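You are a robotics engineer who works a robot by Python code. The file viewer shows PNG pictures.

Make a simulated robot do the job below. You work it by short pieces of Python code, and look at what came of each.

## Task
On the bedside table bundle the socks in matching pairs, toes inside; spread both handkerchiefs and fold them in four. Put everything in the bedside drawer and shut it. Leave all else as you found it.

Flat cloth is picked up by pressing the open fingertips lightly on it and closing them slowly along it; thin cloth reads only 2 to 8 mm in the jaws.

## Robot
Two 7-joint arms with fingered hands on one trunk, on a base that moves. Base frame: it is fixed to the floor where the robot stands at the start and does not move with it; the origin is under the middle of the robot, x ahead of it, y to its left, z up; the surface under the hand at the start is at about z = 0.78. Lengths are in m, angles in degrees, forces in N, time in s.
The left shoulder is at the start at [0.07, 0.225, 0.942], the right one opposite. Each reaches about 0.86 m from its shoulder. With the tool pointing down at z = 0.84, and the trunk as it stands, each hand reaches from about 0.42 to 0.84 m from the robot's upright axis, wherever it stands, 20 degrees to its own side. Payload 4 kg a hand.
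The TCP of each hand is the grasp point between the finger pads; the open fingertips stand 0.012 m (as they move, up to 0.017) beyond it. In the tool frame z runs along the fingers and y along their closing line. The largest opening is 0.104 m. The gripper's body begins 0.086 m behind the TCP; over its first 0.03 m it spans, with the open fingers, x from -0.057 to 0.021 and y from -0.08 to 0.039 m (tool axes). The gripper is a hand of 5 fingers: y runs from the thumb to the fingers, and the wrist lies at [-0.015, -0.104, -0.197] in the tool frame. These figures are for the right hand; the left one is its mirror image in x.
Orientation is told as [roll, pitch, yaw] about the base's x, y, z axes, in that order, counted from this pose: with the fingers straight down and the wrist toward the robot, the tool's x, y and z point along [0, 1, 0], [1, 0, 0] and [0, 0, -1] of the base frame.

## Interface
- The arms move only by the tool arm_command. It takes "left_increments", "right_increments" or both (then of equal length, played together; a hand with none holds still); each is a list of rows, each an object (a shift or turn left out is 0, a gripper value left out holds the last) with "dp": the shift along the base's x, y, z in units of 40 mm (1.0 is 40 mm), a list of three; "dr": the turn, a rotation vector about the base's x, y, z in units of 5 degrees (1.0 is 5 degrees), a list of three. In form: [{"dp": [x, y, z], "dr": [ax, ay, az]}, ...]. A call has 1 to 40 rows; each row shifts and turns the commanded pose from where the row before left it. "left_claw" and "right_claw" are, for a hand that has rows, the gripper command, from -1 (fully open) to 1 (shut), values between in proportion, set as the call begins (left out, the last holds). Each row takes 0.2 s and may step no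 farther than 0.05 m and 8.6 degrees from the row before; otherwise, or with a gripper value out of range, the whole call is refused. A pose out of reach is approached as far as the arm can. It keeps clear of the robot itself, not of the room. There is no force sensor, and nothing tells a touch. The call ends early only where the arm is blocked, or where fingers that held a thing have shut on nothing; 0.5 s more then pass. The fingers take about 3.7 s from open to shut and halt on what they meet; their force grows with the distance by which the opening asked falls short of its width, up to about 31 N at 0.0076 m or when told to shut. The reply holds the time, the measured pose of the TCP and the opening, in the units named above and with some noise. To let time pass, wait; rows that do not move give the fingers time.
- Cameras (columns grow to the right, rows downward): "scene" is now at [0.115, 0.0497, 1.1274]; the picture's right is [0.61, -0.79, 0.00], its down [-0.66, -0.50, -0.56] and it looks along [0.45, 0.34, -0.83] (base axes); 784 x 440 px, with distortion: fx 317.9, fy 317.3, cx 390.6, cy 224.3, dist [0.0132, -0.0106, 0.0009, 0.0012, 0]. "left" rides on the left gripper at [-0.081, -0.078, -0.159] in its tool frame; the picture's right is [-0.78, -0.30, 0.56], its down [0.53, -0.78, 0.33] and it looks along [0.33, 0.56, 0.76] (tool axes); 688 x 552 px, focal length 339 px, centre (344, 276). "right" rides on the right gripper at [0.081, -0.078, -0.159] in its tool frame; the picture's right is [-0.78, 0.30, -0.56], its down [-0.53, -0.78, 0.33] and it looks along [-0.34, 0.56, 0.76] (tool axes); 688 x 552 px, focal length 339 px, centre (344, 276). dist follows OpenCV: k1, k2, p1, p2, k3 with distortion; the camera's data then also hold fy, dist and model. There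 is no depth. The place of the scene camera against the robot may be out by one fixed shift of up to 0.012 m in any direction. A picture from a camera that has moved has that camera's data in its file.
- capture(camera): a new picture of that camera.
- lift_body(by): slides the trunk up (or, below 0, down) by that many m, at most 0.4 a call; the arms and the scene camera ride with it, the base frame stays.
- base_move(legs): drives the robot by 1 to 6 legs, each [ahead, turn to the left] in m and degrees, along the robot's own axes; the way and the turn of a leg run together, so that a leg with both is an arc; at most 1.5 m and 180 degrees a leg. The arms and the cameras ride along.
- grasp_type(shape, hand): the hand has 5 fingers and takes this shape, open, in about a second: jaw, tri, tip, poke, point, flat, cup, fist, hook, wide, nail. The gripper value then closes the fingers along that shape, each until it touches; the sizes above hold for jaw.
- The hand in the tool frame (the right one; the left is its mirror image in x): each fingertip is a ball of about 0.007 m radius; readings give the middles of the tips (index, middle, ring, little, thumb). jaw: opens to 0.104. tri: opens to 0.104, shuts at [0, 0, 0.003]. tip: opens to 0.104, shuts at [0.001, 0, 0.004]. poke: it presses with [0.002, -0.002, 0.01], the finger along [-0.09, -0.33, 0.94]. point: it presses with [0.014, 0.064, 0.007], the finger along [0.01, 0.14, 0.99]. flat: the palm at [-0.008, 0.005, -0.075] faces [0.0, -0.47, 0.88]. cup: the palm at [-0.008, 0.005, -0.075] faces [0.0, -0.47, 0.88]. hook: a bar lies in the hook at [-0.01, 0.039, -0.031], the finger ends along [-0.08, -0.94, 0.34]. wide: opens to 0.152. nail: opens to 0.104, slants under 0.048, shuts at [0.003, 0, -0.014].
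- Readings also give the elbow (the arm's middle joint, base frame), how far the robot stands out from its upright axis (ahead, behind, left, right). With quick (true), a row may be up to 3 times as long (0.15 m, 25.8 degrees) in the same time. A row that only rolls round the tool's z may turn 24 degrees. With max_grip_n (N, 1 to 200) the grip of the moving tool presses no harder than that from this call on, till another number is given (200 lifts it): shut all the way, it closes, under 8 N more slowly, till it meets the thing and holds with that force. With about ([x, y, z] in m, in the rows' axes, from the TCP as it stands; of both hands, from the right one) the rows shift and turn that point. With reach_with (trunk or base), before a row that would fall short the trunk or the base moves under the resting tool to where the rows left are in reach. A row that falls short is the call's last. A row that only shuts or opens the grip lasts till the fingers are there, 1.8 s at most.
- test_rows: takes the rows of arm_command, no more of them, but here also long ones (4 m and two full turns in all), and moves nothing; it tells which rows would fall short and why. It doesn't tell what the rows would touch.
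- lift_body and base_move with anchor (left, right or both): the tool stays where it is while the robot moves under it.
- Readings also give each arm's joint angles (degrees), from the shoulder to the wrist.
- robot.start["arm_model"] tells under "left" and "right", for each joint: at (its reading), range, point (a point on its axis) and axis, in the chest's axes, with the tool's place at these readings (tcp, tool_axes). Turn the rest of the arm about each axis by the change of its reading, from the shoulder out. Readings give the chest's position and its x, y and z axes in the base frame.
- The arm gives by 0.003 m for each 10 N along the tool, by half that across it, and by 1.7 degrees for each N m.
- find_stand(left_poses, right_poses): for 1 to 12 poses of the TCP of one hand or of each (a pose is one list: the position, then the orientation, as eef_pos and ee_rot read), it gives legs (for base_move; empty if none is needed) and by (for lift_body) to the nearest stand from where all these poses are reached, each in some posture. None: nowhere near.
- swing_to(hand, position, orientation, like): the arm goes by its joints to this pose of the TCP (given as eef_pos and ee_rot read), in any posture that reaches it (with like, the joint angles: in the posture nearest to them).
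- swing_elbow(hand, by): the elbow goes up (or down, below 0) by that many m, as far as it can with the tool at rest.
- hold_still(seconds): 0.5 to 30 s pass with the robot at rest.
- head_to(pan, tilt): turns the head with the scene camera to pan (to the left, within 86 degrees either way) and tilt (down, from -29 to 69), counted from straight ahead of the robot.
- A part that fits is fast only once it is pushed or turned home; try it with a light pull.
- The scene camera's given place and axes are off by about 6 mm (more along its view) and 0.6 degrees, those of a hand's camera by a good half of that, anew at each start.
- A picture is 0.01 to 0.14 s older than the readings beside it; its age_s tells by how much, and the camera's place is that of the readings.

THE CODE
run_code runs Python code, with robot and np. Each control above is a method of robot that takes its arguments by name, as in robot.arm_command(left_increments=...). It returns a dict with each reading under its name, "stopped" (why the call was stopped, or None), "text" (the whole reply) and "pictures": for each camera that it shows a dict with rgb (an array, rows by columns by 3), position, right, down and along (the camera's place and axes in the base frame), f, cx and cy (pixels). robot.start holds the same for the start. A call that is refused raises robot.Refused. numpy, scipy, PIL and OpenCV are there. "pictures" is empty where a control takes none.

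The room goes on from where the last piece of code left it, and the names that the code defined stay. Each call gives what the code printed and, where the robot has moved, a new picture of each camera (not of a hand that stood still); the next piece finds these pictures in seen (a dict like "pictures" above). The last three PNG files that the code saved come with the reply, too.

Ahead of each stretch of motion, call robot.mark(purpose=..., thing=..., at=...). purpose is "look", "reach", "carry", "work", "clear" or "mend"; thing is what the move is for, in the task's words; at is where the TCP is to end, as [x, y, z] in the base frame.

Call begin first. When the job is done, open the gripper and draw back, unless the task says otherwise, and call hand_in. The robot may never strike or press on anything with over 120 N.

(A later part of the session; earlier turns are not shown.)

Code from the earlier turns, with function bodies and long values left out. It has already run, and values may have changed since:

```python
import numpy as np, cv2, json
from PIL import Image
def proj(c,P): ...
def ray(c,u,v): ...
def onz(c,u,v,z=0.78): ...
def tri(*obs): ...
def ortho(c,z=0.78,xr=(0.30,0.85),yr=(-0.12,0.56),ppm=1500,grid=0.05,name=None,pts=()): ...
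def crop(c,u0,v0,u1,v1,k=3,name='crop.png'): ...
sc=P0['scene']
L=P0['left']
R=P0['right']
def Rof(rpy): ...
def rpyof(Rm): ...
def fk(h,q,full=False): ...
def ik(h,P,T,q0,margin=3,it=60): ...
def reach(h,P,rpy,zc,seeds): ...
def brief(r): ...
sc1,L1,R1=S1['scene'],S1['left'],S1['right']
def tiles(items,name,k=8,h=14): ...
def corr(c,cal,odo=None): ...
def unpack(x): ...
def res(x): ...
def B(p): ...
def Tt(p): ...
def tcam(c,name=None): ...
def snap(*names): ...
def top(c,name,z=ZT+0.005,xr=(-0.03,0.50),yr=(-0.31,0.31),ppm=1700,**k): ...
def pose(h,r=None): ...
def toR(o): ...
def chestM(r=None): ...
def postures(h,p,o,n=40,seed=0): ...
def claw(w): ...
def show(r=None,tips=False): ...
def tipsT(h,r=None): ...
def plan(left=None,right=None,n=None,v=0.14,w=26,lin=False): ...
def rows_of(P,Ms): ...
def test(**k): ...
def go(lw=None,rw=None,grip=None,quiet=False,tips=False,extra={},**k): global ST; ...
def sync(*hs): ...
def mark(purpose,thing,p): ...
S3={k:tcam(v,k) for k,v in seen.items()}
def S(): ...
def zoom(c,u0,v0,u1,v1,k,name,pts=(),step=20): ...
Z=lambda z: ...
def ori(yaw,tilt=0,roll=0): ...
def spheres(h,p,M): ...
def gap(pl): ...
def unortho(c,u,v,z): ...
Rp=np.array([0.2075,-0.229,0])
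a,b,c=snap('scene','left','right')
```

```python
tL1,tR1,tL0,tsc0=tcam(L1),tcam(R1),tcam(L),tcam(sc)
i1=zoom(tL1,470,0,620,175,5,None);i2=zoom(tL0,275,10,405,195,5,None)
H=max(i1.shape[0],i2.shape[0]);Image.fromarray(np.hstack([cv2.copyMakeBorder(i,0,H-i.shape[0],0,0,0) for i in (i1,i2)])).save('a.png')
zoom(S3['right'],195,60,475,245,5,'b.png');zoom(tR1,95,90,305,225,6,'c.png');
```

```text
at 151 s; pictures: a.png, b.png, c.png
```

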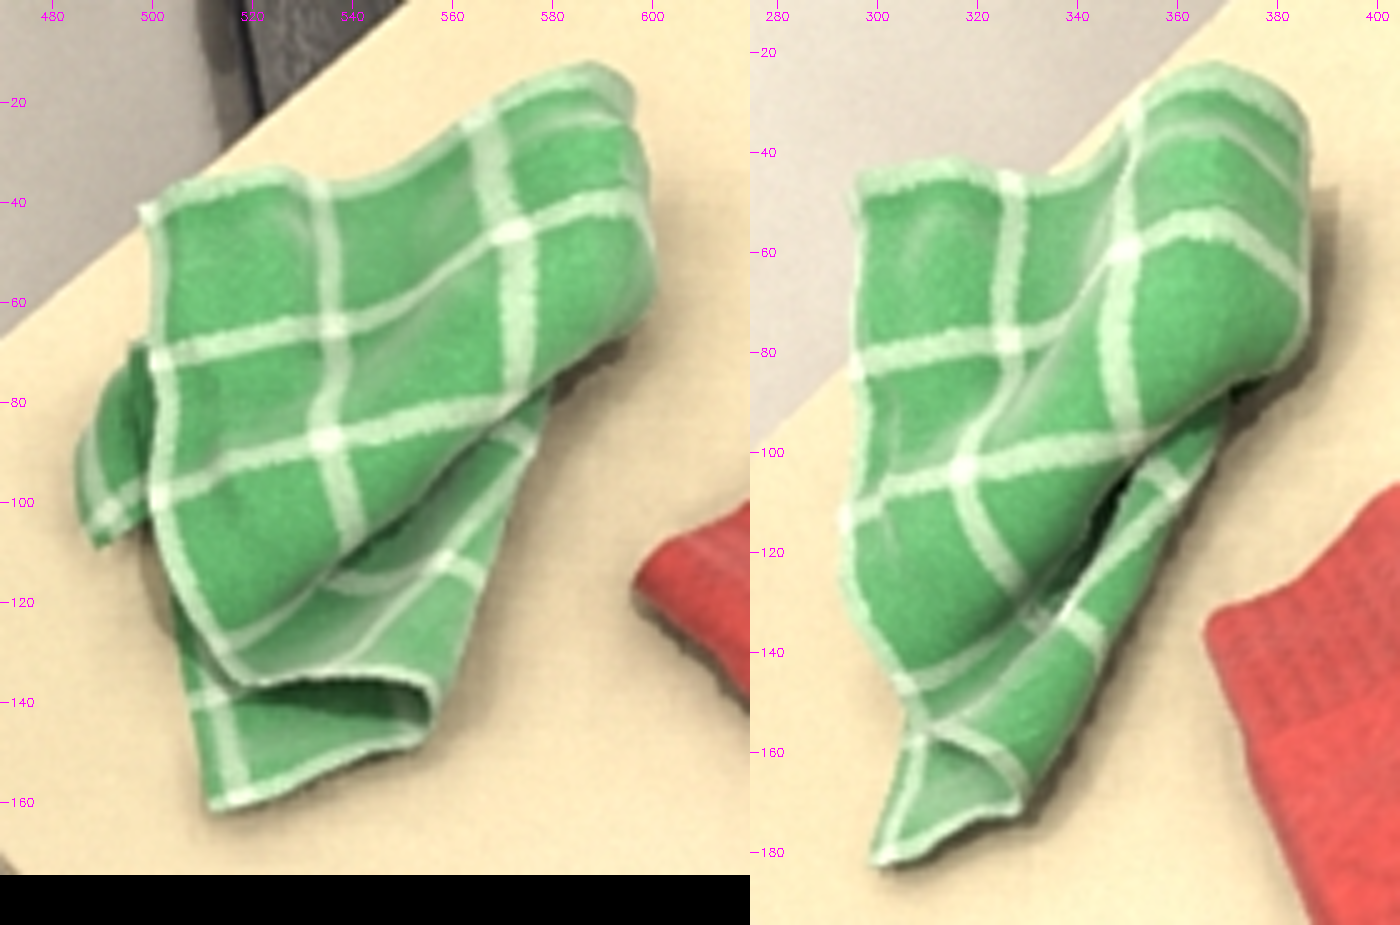

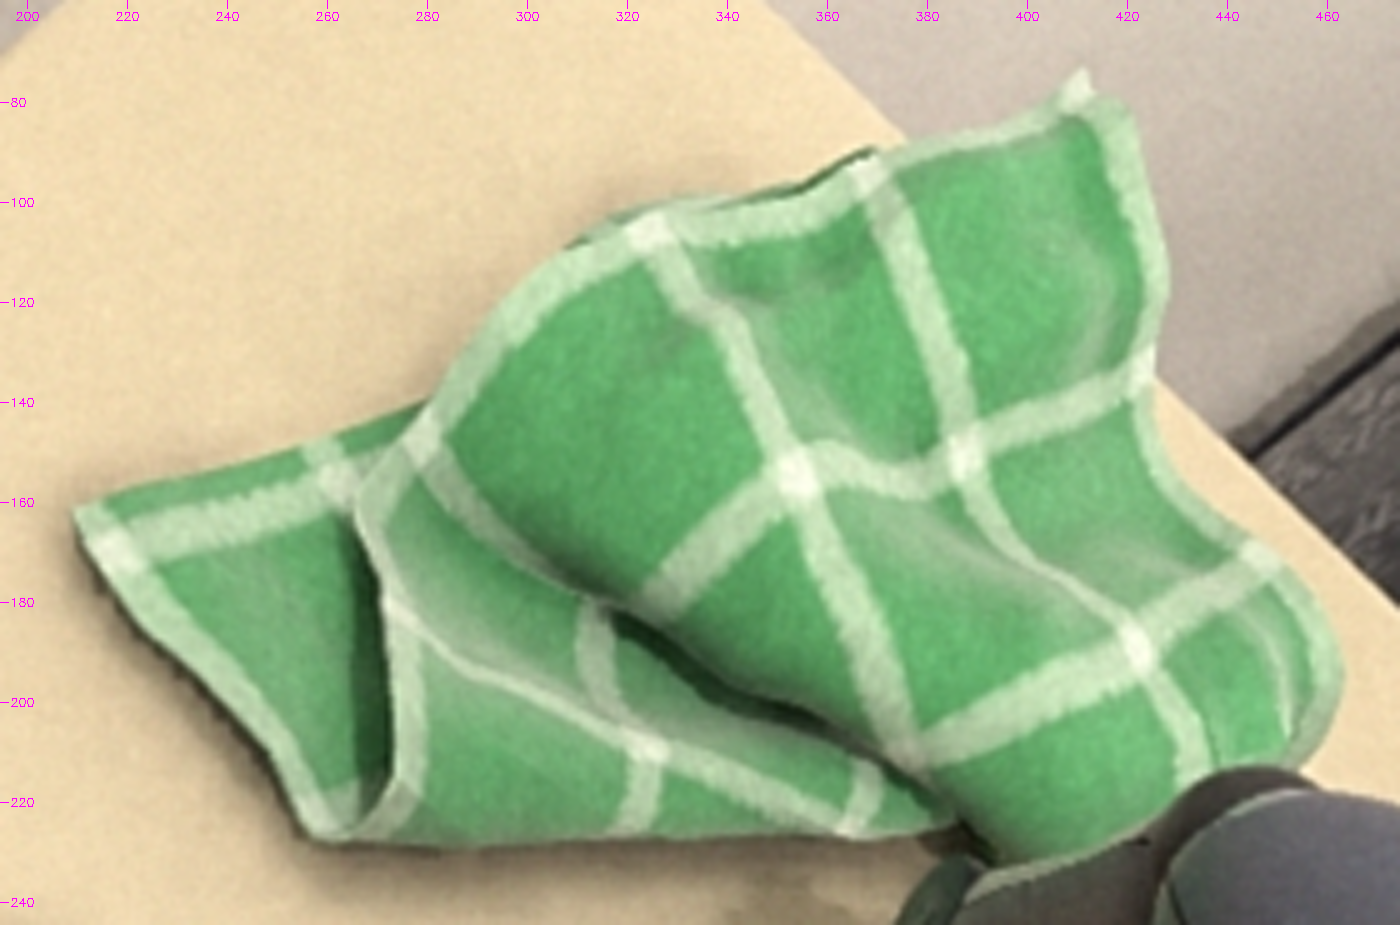

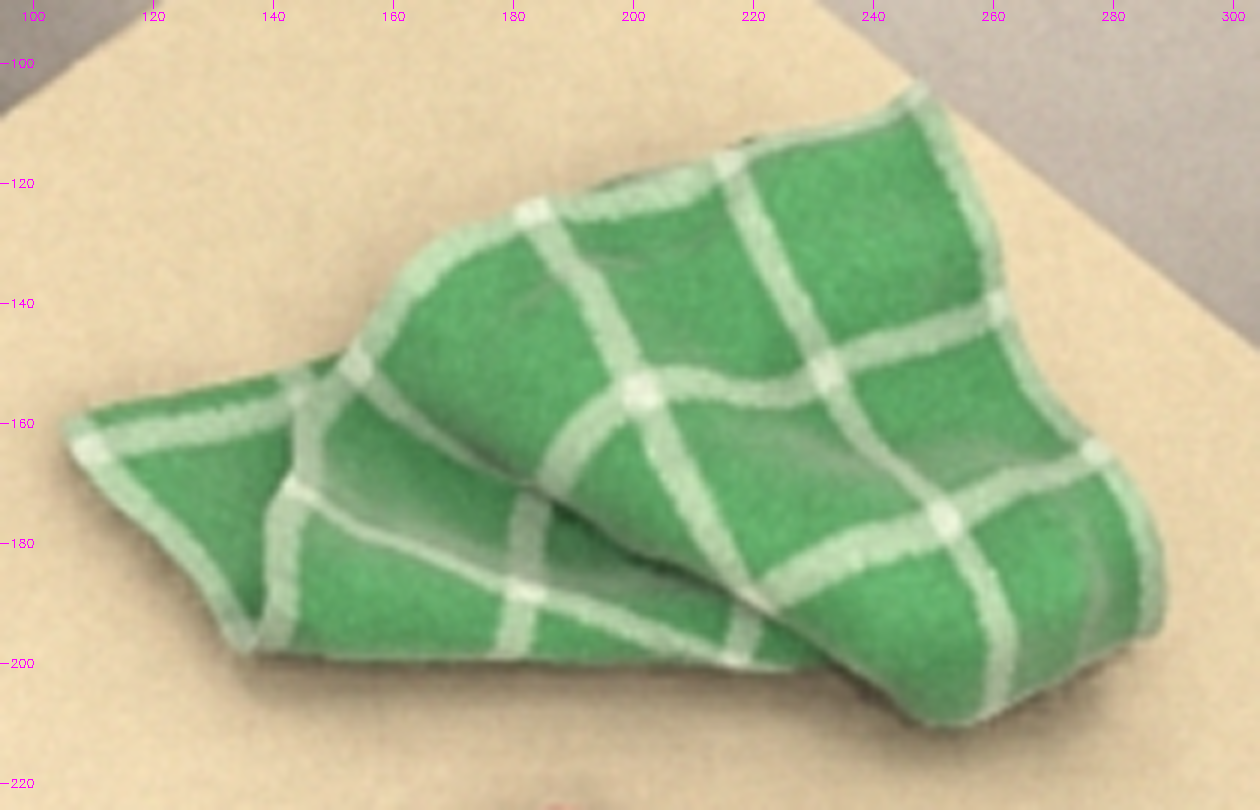

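```python
s3=S3['right']
G={'A':[(tR1,247.5,104.5),(tL1,499,42),(tL0,296,48),(s3,410,77)],
'e10':[(tR1,216,116),(tL1,501.5,72),(tL0,296,83),(s3,368,95)],
'e20':[(tR1,183,125),(tL1,501.5,99),(tL0,294,113),(s3,324.5,106)],
'e30':[(tR1,154,150),(tL1,515,130),(tL0,306,147),(s3,279,149)],
'e40':[(tR1,143.5,170.5),(s3,273,182)],
'e01':[(tR1,260.5,140),(tL1,533,37),(tL0,327,47),(s3,423,136)],
'e11':[(tR1,232,151),(tL1,536,65),(tL0,326,77),(s3,387.5,150)],
'e21':[(tR1,201,154.5),(tL1,534.5,87.5),(tL0,317,103),(s3,353.5,154)],
'e12':[(tR1,252,176.5),(tL1,571.5,46),(tL0,349.5,59),(s3,422,189)],
'e02':[(tR1,277,164.5),(tL1,565,24),(tL0,351.5,33),(s3,446,172)],
'B':[(tR1,109,164),(tL1,516.5,159.5),(tL0,301.5,180.5),(s3,217,169)],
'e61':[(tR1,145,156),(tL1,513,139),(s3,262,156)],
'e50':[(tR1,136,196),(tL1,553,147),(tL0,328,170),(s3,262,225)]}
GP={}
for k,v in G.items(): GP[k],e=tri(*v); print(k,GP[k].round(4),e)
for p,q in [('A','e10'),('e10','e20'),('A','e01'),('e10','e11'),('e11','e21'),('B','e61'),('B','e50')]: print(p,q,np.linalg.norm(GP[p]-GP[q]).round(4))
```

```text
A [0.4047 0.165  0.8366] [0.0013, 0.0005, 0.0018, 0.0001]
e10 [0.3728 0.184  0.8225] [0.0006, 0.0003, 0.0003, 0.0009]
e20 [0.344  0.2034 0.8122] [0.0007, 0.0006, 0.0006, 0.0004]
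e30 [0.3091 0.2117 0.7902] [0.0015, 0.0011, 0.0001, 0.0007]
e40 [0.2776 0.2034 0.7967] [0.0007, 0.0007]
e01 [0.3851 0.1328 0.8227] [0.0011, 0.0014, 0.0001, 0.0021]
e11 [0.3539 0.1507 0.8129] [0.0006, 0.0005, 0.0008, 0.0009]
e21 [0.324  0.1717 0.8135] [0.0006, 0.0007, 0.0008, 0.0007]
e12 [0.3351 0.1181 0.82  ] [0.0008, 0.001, 0.0008, 0.0007]
e02 [0.3695 0.1029 0.8223] [0.0006, 0.0006, 0.0006, 0.0011]
B [0.2714 0.2326 0.7843] [0.0005, 0.0008, 0.0006, 0.0008]
e61 [0.3057 0.2177 0.7792] [0.0002, 0.0005, 0.0005]
e50 [0.2554 0.196  0.7858] [0.0001, 0.0009, 0.0005, 0.0013]
A e10 0.0397
e10 e20 0.0363
A e01 0.0402
e10 e11 0.0394
e11 e21 0.0366
B e61 0.0377
B e50 0.04
at 151 s; pictures: none, as the robot has not moved
```

```python
a,b,c=snap('scene','left','right')
tR0=tcam(R)
zoom(tR0,290,35,445,210,6,'a.png');zoom(c,222,78,362,235,7,'b.png');zoom(b,240,118,345,240,8,'c.png');
print(c['position'],b['position'],tR0['position'])
```

```text
[ 0.06401478 -0.16747961  1.04659924] [0.02498767 0.06735865 1.04442186] [ 0.05815459 -0.12767639  0.96760321]
at 151 s; pictures: a.png, b.png, c.png
```

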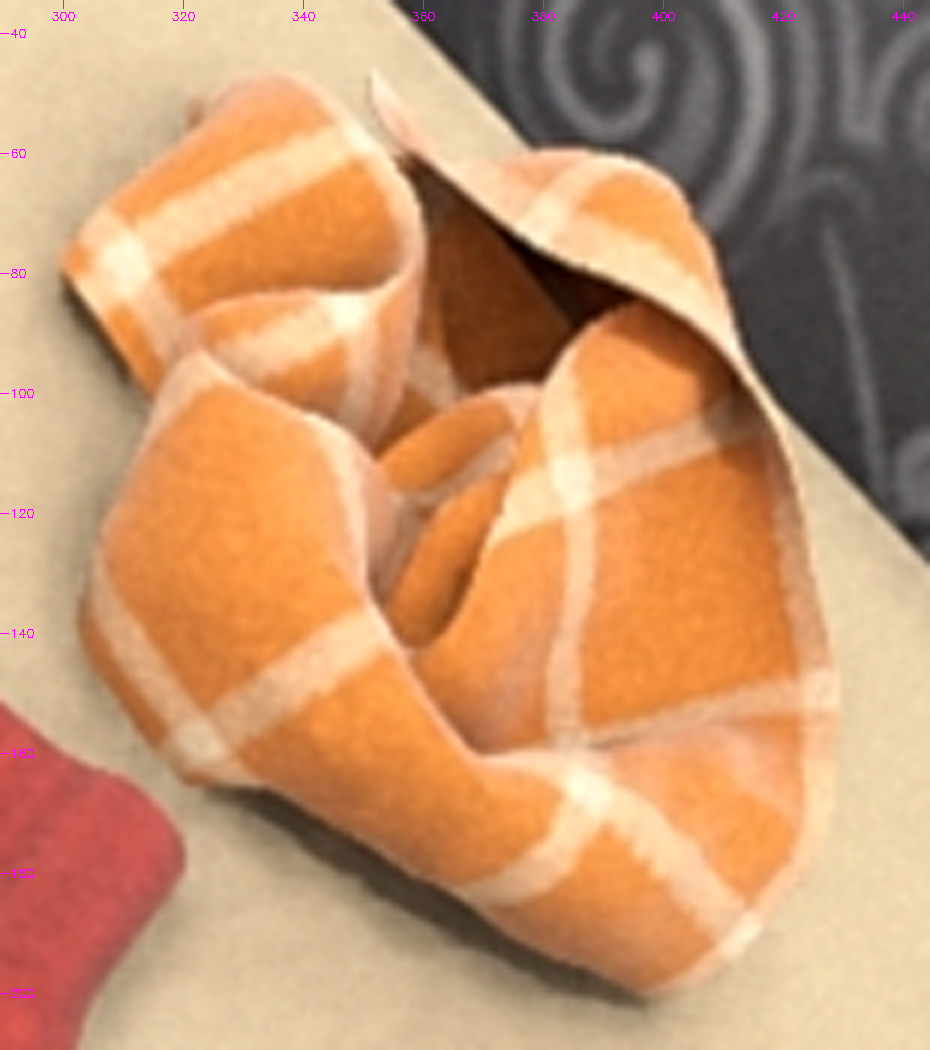

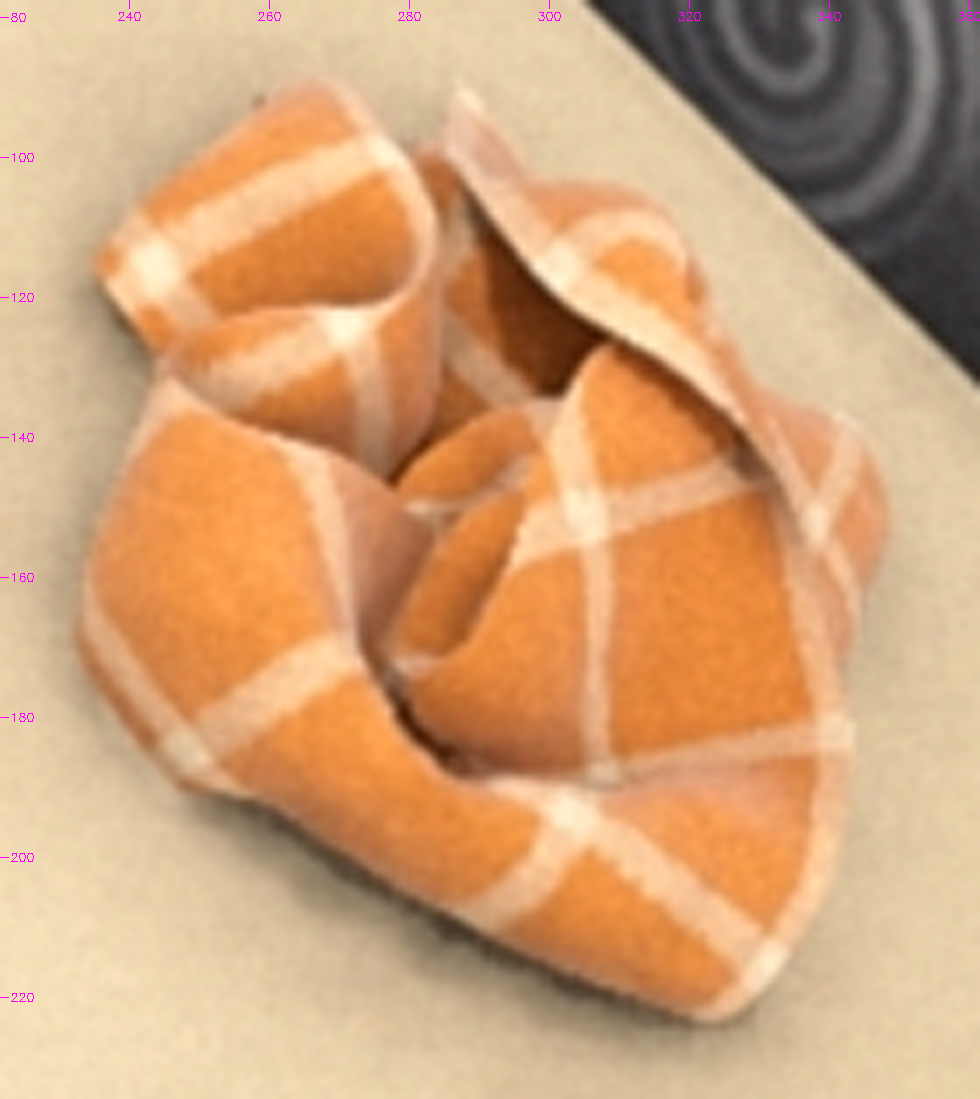

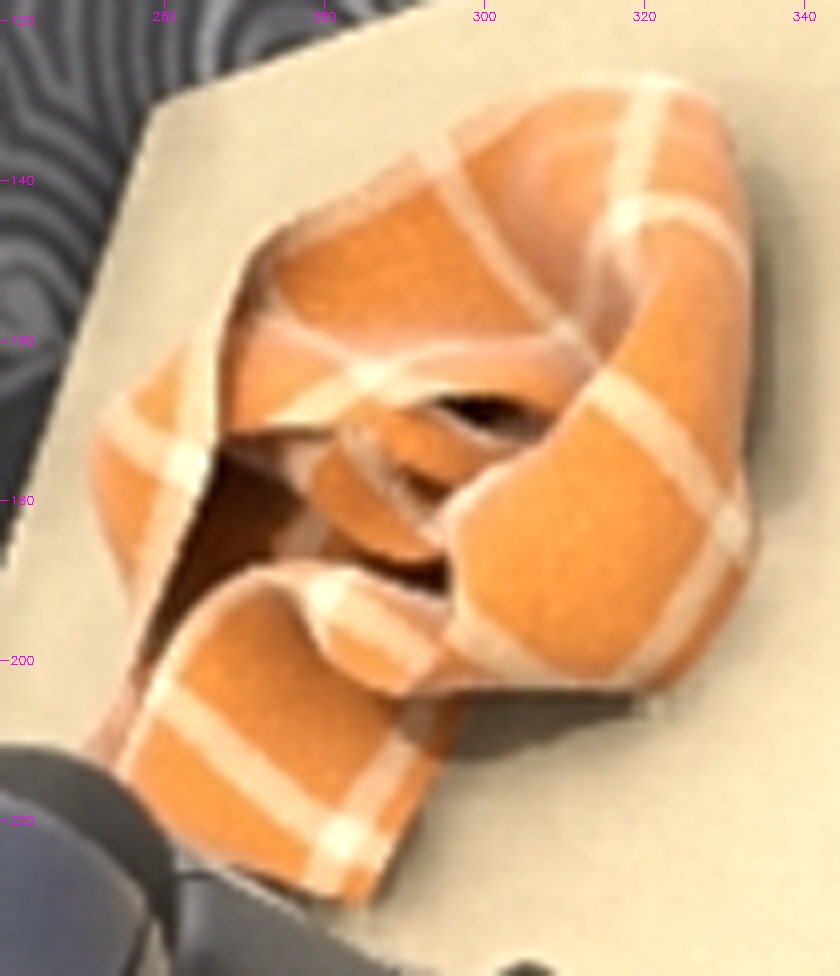

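```python
pa=np.array([0.394,0.162,0])
k=dict(left=[([0.30,0.13,0.90],ori(-15,8)),(pa+[-0.002,0,0.868],ori(5,12))],n=[7,6])
test(left=k['left']+[(pa+Z(0.822),None),([0.36,0.14,0.90],ori(-5,10)),([0.23,0.02,0.85],ori(-40,0)),([0.22,0.01,0.80],ori(-40,0))])
mark('reach','corner of the green handkerchief',pa+Z(0.822))
go(**k,lw=0.032,tips=True)
a,b,c=snap('scene','left','right');zoom(b,200,220,480,500,4,'a.png',[GP['A'],GP['e11'],GP['B']]+list(tipsT('left')[[0,4]]-[0,0,0.046]));
```

```text
TEST 27 rows: every row is in reach
left fingertips at the last pose, as now bent (base frame): [[0.623, 0.213, 0.797], [0.635, 0.226, 0.797], [0.646, 0.237, 0.8], [0.658, 0.248, 0.813], [0.594, 0.249, 0.798]]
t=153.7 stopped=None chest z=1.1013
 left: p=[0.3918, 0.1613, 0.8683] rpy=[-0.3, -11.9, 5.3] err_mm=[-0.2, -0.7, 0.3] 0.4deg w=0.0304 q=[77, 26, -78, 67, 39, -58, 56] el=[-0.0, 0.35, 1.04]
    tips [[-0.0056, 0.0227, 0.0046], [0.0117, 0.0229, 0.0037], [0.0261, 0.0236, 0.0004], [0.0427, 0.0249, -0.0118], [0.0004, -0.024, 0.0025]] low z [0.8615, 0.8623, 0.8656, 0.8778, 0.8539]
 right: p=[0.1501, -0.2414, 0.8896] rpy=[-0.2, -0.2, 5.2] err_mm=[0.1, -1.4, -0.4] 0.3deg w=0.0266 q=[100, 62, -104, 120, -122, 62, -118] el=[-0.14, -0.51, 1.12]
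    tips [[0.0052, 0.0211, 0.0047], [-0.0111, 0.0207, 0.0041], [-0.0277, 0.0207, -0.0005], [-0.0426, 0.0246, -0.0125], [-0.0007, -0.0221, 0.0033]] low z [0.878, 0.8786, 0.8833, 0.8953, 0.8792]
at 154 s; pictures: scene, left, a.png
```

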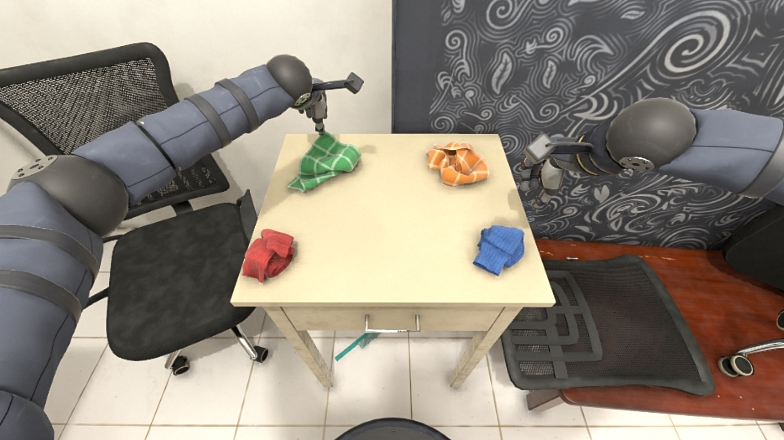

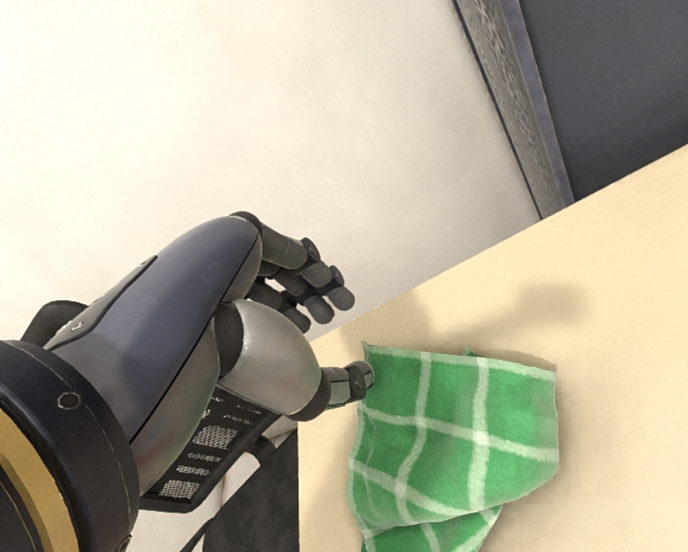

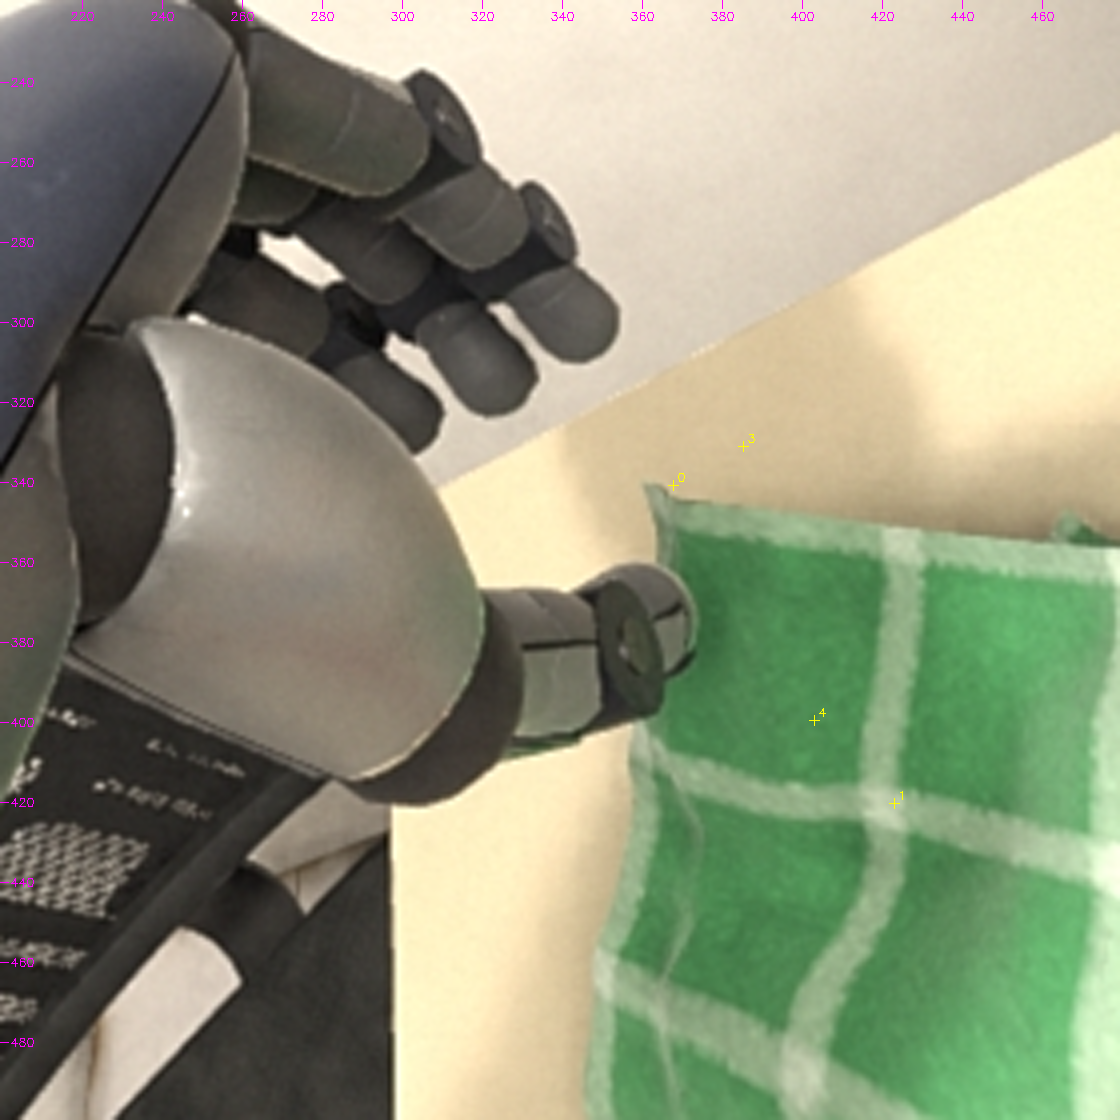

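```python
go(left=[([0.396,0.164,0.821],None)],n=5,quiet=True)
b=snap('left');zoom(b,240,240,460,460,4,'a.png');
go(left=[([0.392,0.163,0.821],None)],n=7,lw=0,grip=11,tips=True)
b=snap('left');zoom(b,240,240,460,460,4,'b.png');
```

```text
t=158.3 stopped=None chest z=1.1013
 left: p=[0.3922, 0.1623, 0.821] rpy=[-0.2, -12.0, 5.2] err_mm=[0.2, -0.7, 0.0] 0.2deg w=0.0 q=[73, 25, -79, 64, 35, -54, 58] el=[-0.01, 0.34, 1.01]
    tips [[-0.0072, 0.0015, 0.0046], [0.0122, 0.0016, 0.0031], [0.0281, -0.0004, -0.0004], [0.0434, 0.0015, -0.0131], [0.0018, -0.003, 0.003]] low z [0.8098, 0.8113, 0.8142, 0.827, 0.8104]
 right: p=[0.1501, -0.2415, 0.8895] rpy=[-0.2, -0.1, 5.2] err_mm=[0.1, -1.5, -0.5] 0.3deg w=0.0266 q=[100, 62, -104, 120, -122, 62, -118] el=[-0.14, -0.51, 1.12]
    tips [[0.0052, 0.0211, 0.0047], [-0.0111, 0.0207, 0.0041], [-0.0277, 0.0207, -0.0005], [-0.0426, 0.0246, -0.0125], [-0.0007, -0.0221, 0.0033]] low z [0.8778, 0.8785, 0.8831, 0.8952, 0.8792]
at 158 s; pictures: scene, left, a.png, b.png
```

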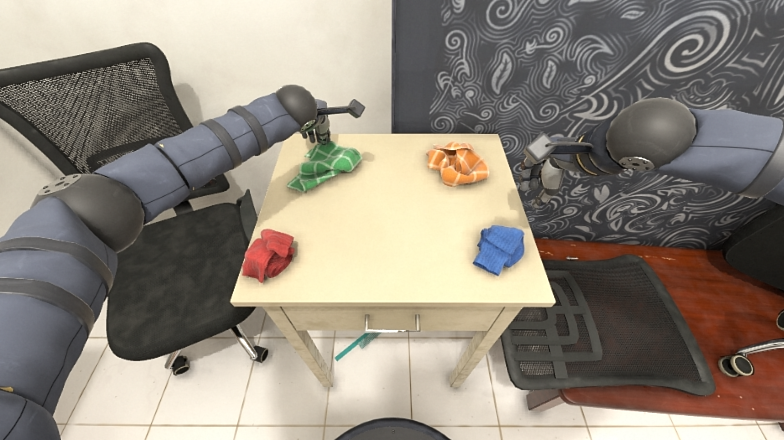

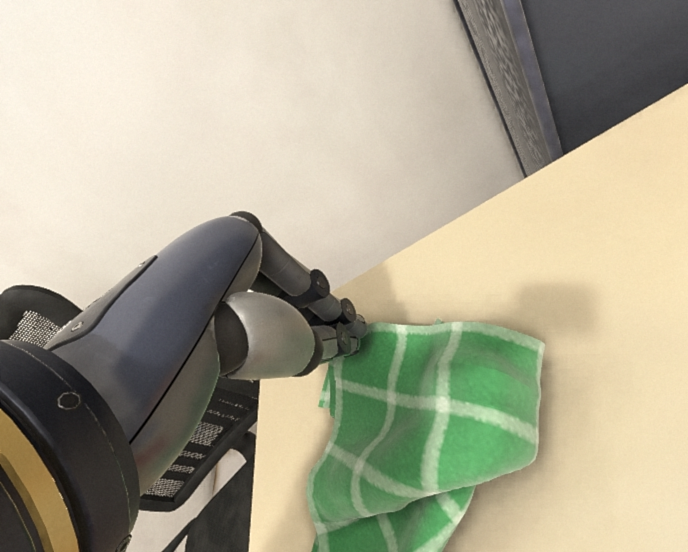

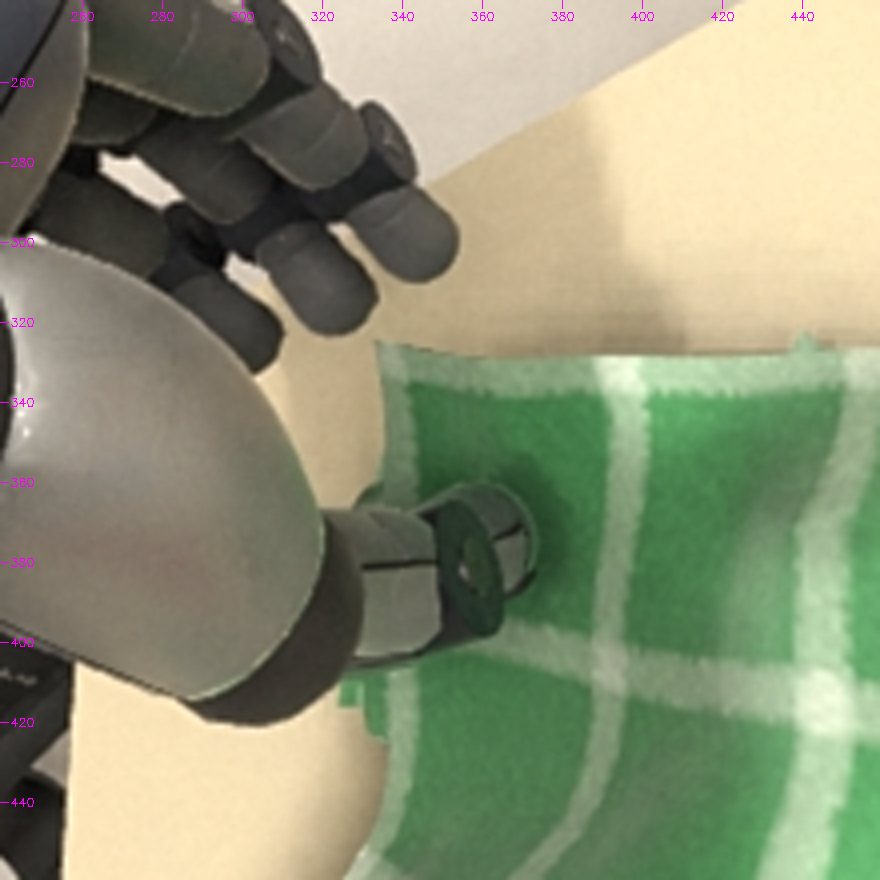

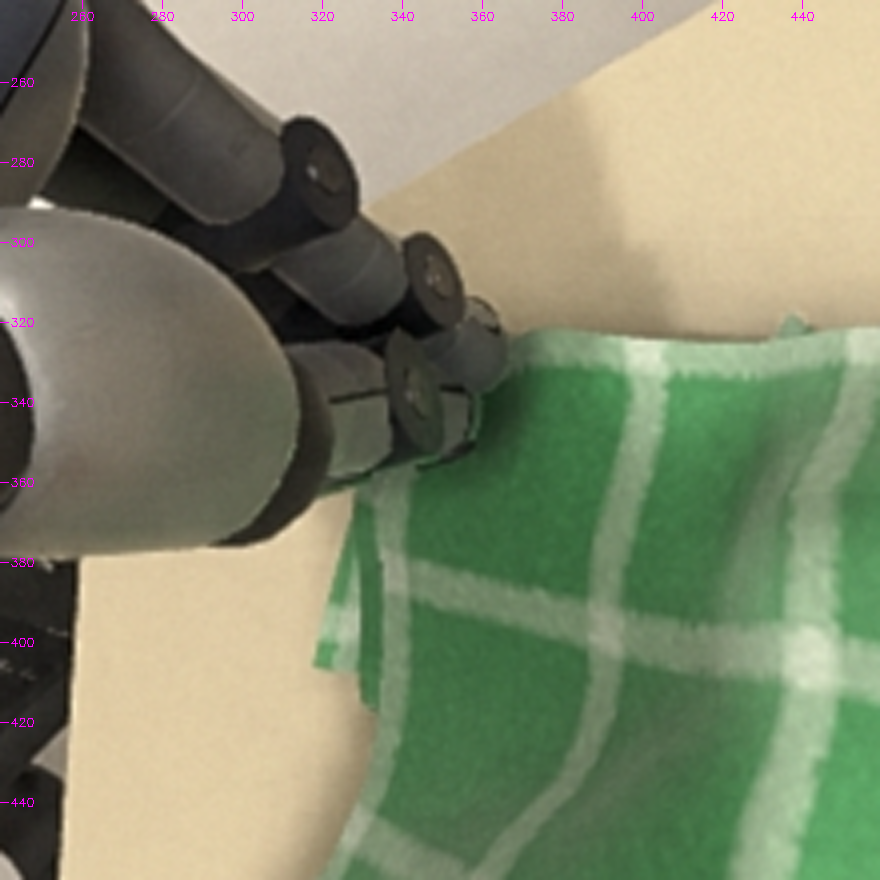

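```python
go(left=[([0.388,0.161,0.853],None)],n=4,tips=True)
a,b,c=snap('scene','left','right');zoom(b,240,240,480,480,4,'a.png');zoom(a,270,90,390,200,7,'b.png');
```

```text
t=159.5 stopped=None chest z=1.1014
 left: p=[0.3881, 0.16, 0.8531] rpy=[-0.2, -11.9, 5.2] err_mm=[0.1, -1.0, 0.1] 0.3deg w=0.0 q=[76, 26, -79, 67, 37, -58, 58] el=[-0.0, 0.35, 1.03]
    tips [[-0.006, 0.0013, 0.0038], [0.0106, 0.0033, 0.0037], [0.0281, 0.0031, 0.0], [0.0422, 0.0066, -0.013], [0.0008, -0.0063, 0.0044]] low z [0.8427, 0.8431, 0.8466, 0.86, 0.8405]
 right: p=[0.1501, -0.2415, 0.8895] rpy=[-0.2, -0.2, 5.2] err_mm=[0.1, -1.5, -0.5] 0.3deg w=0.0266 q=[100, 62, -104, 120, -122, 62, -118] el=[-0.14, -0.51, 1.12]
    tips [[0.0052, 0.0211, 0.0047], [-0.0111, 0.0207, 0.0041], [-0.0277, 0.0207, -0.0005], [-0.0426, 0.0246, -0.0125], [-0.0007, -0.0221, 0.0033]] low z [0.8779, 0.8785, 0.8832, 0.8952, 0.8791]
at 160 s; pictures: scene, left, a.png, b.png
```

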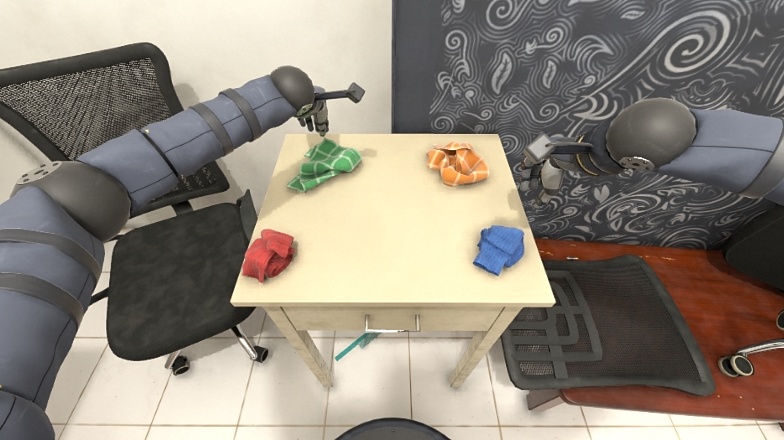

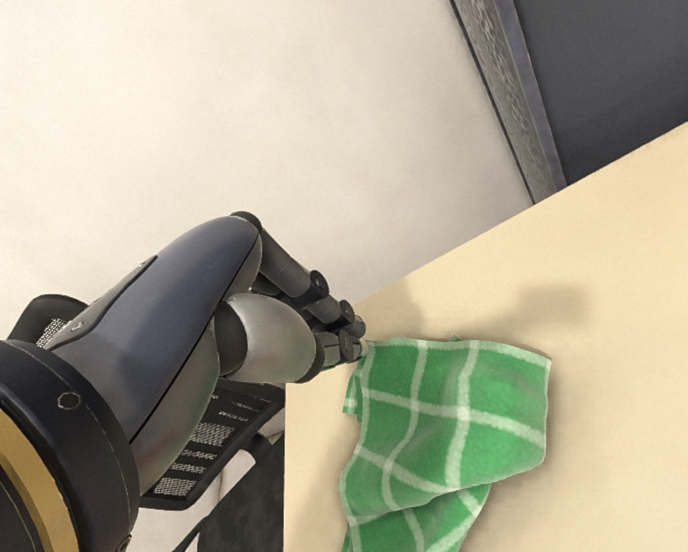

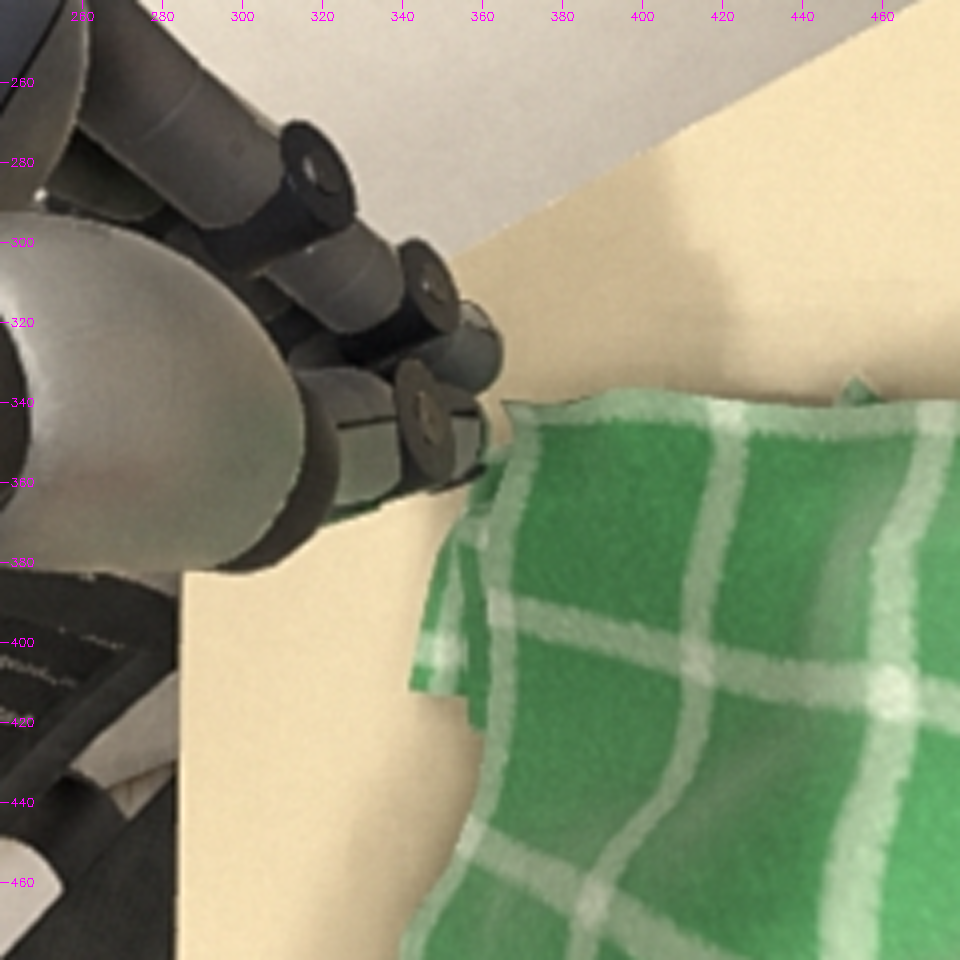

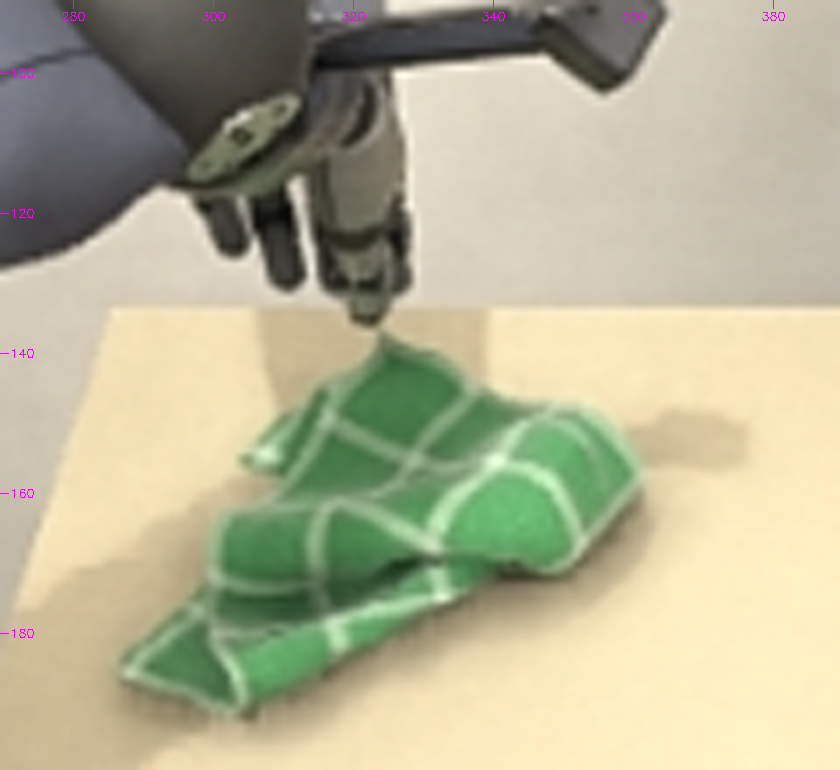

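```python
mark('reach','near corner of the green handkerchief',[0.283,0.213,0.792])
ST=robot.grasp_type(shape='tip',hand='left'); show(tips=True)
go(left=[([0.32,0.20,0.868],ori(-30,6)),([0.272,0.231,0.835],ori(-60,0))],n=[7,7],lw=0.023,grip=200,tips=True)
a,b,c=snap('scene','left','right');zoom(b,240,240,520,520,4,'a.png');top(b,'b.png',z=0.782,xr=(0.22,0.36),yr=(0.13,0.28),ppm=6000,grid=0.01);
```

```text
t=160.7 stopped=None chest z=1.1014
 left: p=[0.3882, 0.1604, 0.8531] rpy=[-0.2, -11.9, 5.2] err_mm=[0.2, -0.6, 0.1] 0.3deg w=0.0959 q=[76, 26, -79, 67, 37, -58, 58] el=[-0.0, 0.35, 1.03]
    tips [[-0.0014, 0.0552, 0.0031], [0.0091, -0.0049, -0.0468], [0.0251, -0.0098, -0.0512], [0.036, -0.0089, -0.0571], [0.0006, -0.0566, 0.0022]] low z [0.8545, 0.8909, 0.8941, 0.9, 0.8323]
 right: p=[0.1501, -0.2415, 0.8895] rpy=[-0.2, -0.2, 5.2] err_mm=[0.1, -1.5, -0.5] 0.3deg w=0.0266 q=[100, 62, -104, 120, -122, 62, -118] el=[-0.14, -0.51, 1.12]
    tips [[0.0052, 0.0211, 0.0047], [-0.0111, 0.0207, 0.0041], [-0.0277, 0.0207, -0.0005], [-0.0426, 0.0246, -0.0125], [-0.0007, -0.0221, 0.0033]] low z [0.8779, 0.8785, 0.8832, 0.8952, 0.8791]
t=164.0 stopped=None chest z=1.1023
 left: p=[0.272, 0.2304, 0.8358] rpy=[-0.1, 0.0, -59.9] err_mm=[-0.0, -0.6, 0.8] 0.1deg w=0.0245 q=[72, 44, -71, 69, 100, -62, -42] el=[-0.06, 0.44, 1.03]
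    tips [[-0.0013, 0.0179, 0.0046], [0.0087, -0.0039, -0.047], [0.0253, -0.0067, -0.0548], [0.0369, -0.0085, -0.0625], [0.0003, -0.0198, 0.0031]] low z [0.8242, 0.8758, 0.8836, 0.8912, 0.8257]
 right: p=[0.1501, -0.2414, 0.8895] rpy=[-0.2, -0.2, 5.2] err_mm=[0.1, -1.4, -0.5] 0.3deg w=0.0266 q=[100, 62, -104, 120, -122, 62, -118] el=[-0.14, -0.51, 1.13]
    tips [[0.0052, 0.0211, 0.0047], [-0.0111, 0.0207, 0.0041], [-0.0277, 0.0207, -0.0005], [-0.0426, 0.0246, -0.0125], [-0.0007, -0.0221, 0.0033]] low z [0.8779, 0.8785, 0.8832, 0.8952, 0.8791]
at 164 s; pictures: scene, left, a.png, b.png
```

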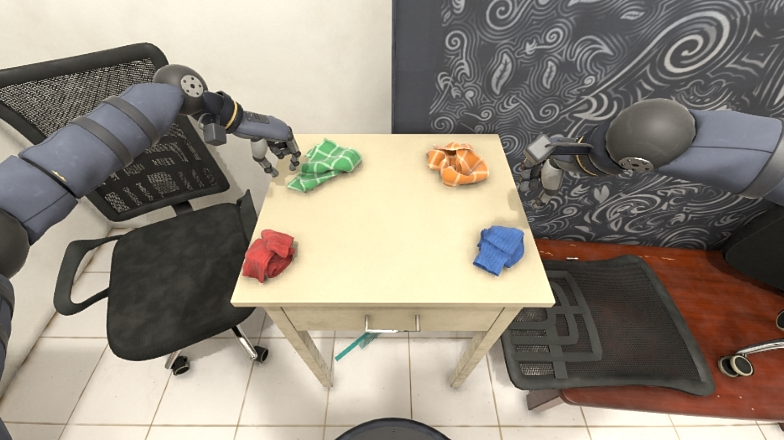

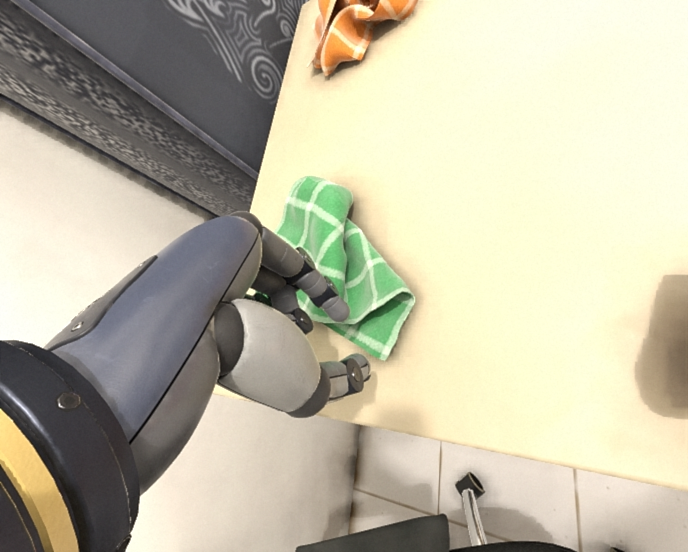

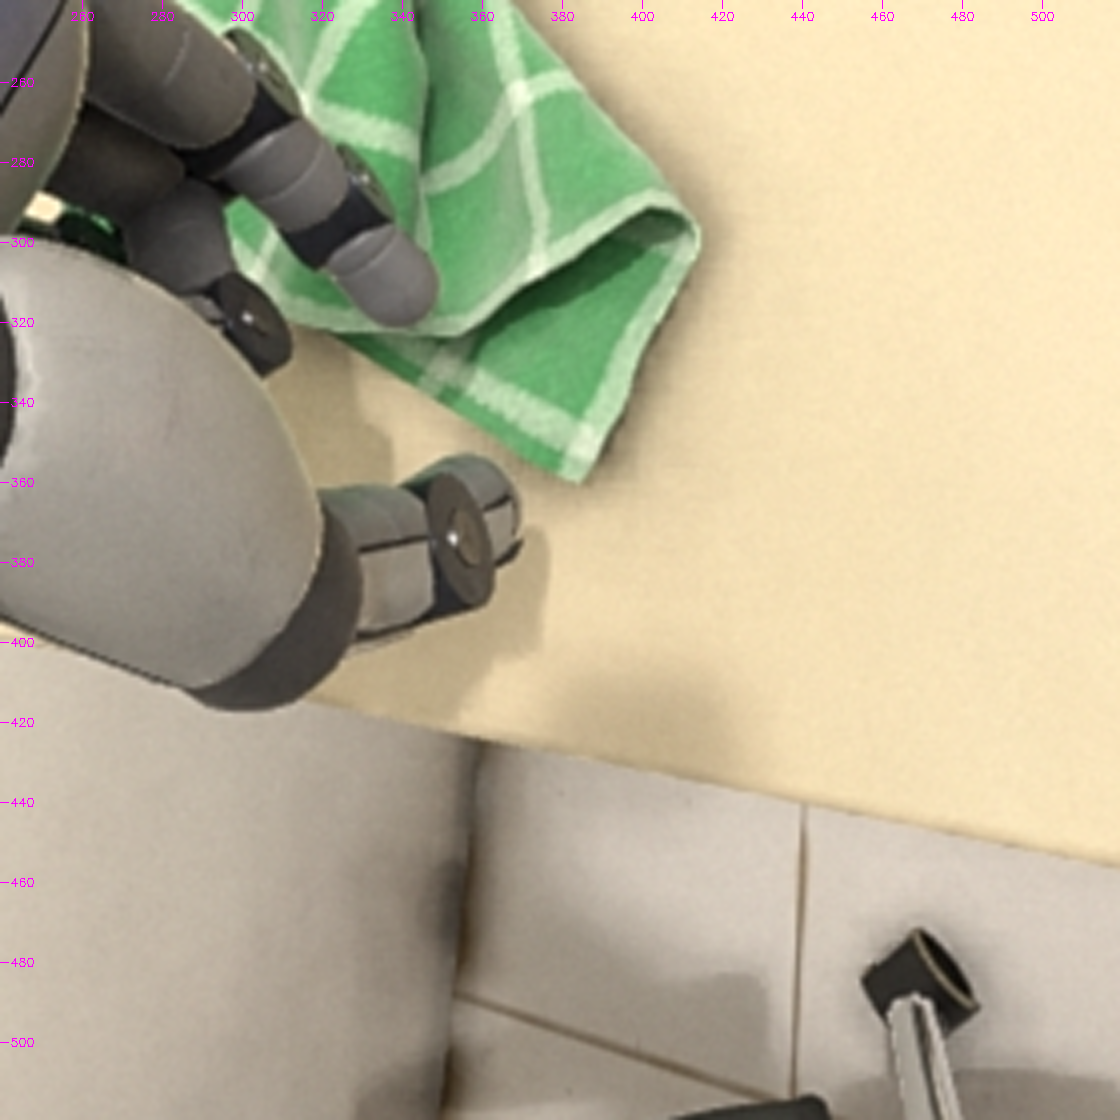

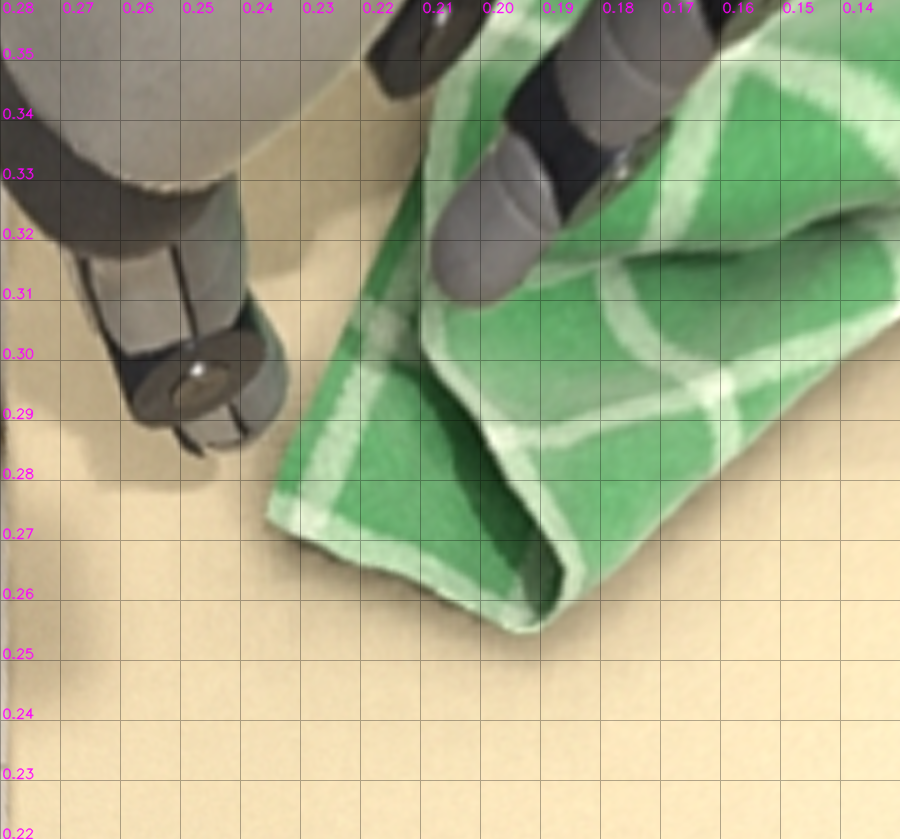

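```python
go(left=[([0.274,0.231,0.805],ori(-70,2.5)),([0.2755,0.225,0.7955],ori(-72,2.5)),([0.279,0.211,0.7945],None),([0.279,0.2105,0.7905],None)],n=[4,2,3,2],lw=0.020,tips=True)
b=snap('left');zoom(b,260,240,460,440,5,'a.png');
```

```text
t=166.4 stopped=None chest z=1.1023
 left: p=[0.2791, 0.2103, 0.7937] rpy=[0.0, -2.5, -72.0] err_mm=[0.1, -0.2, 3.2] 0.0deg w=0.0178 q=[69, 36, -70, 57, 106, -65, -62] el=[-0.04, 0.4, 1.01]
    tips [[0.0001, 0.017, 0.0038], [0.0087, -0.0039, -0.047], [0.0253, -0.0067, -0.0548], [0.0364, -0.008, -0.0602], [0.0, -0.0188, 0.0029]] low z [0.7836, 0.8335, 0.8412, 0.8465, 0.783]
 right: p=[0.1498, -0.2415, 0.8898] rpy=[-0.2, -0.2, 5.2] err_mm=[-0.2, -1.5, -0.2] 0.3deg w=0.0266 q=[100, 62, -104, 120, -122, 62, -118] el=[-0.14, -0.51, 1.13]
    tips [[0.0052, 0.0211, 0.0047], [-0.0111, 0.0207, 0.0041], [-0.0277, 0.0207, -0.0005], [-0.0426, 0.0246, -0.0125], [-0.0007, -0.0221, 0.0033]] low z [0.8782, 0.8788, 0.8835, 0.8955, 0.8794]
at 166 s; pictures: scene, left, a.png
```

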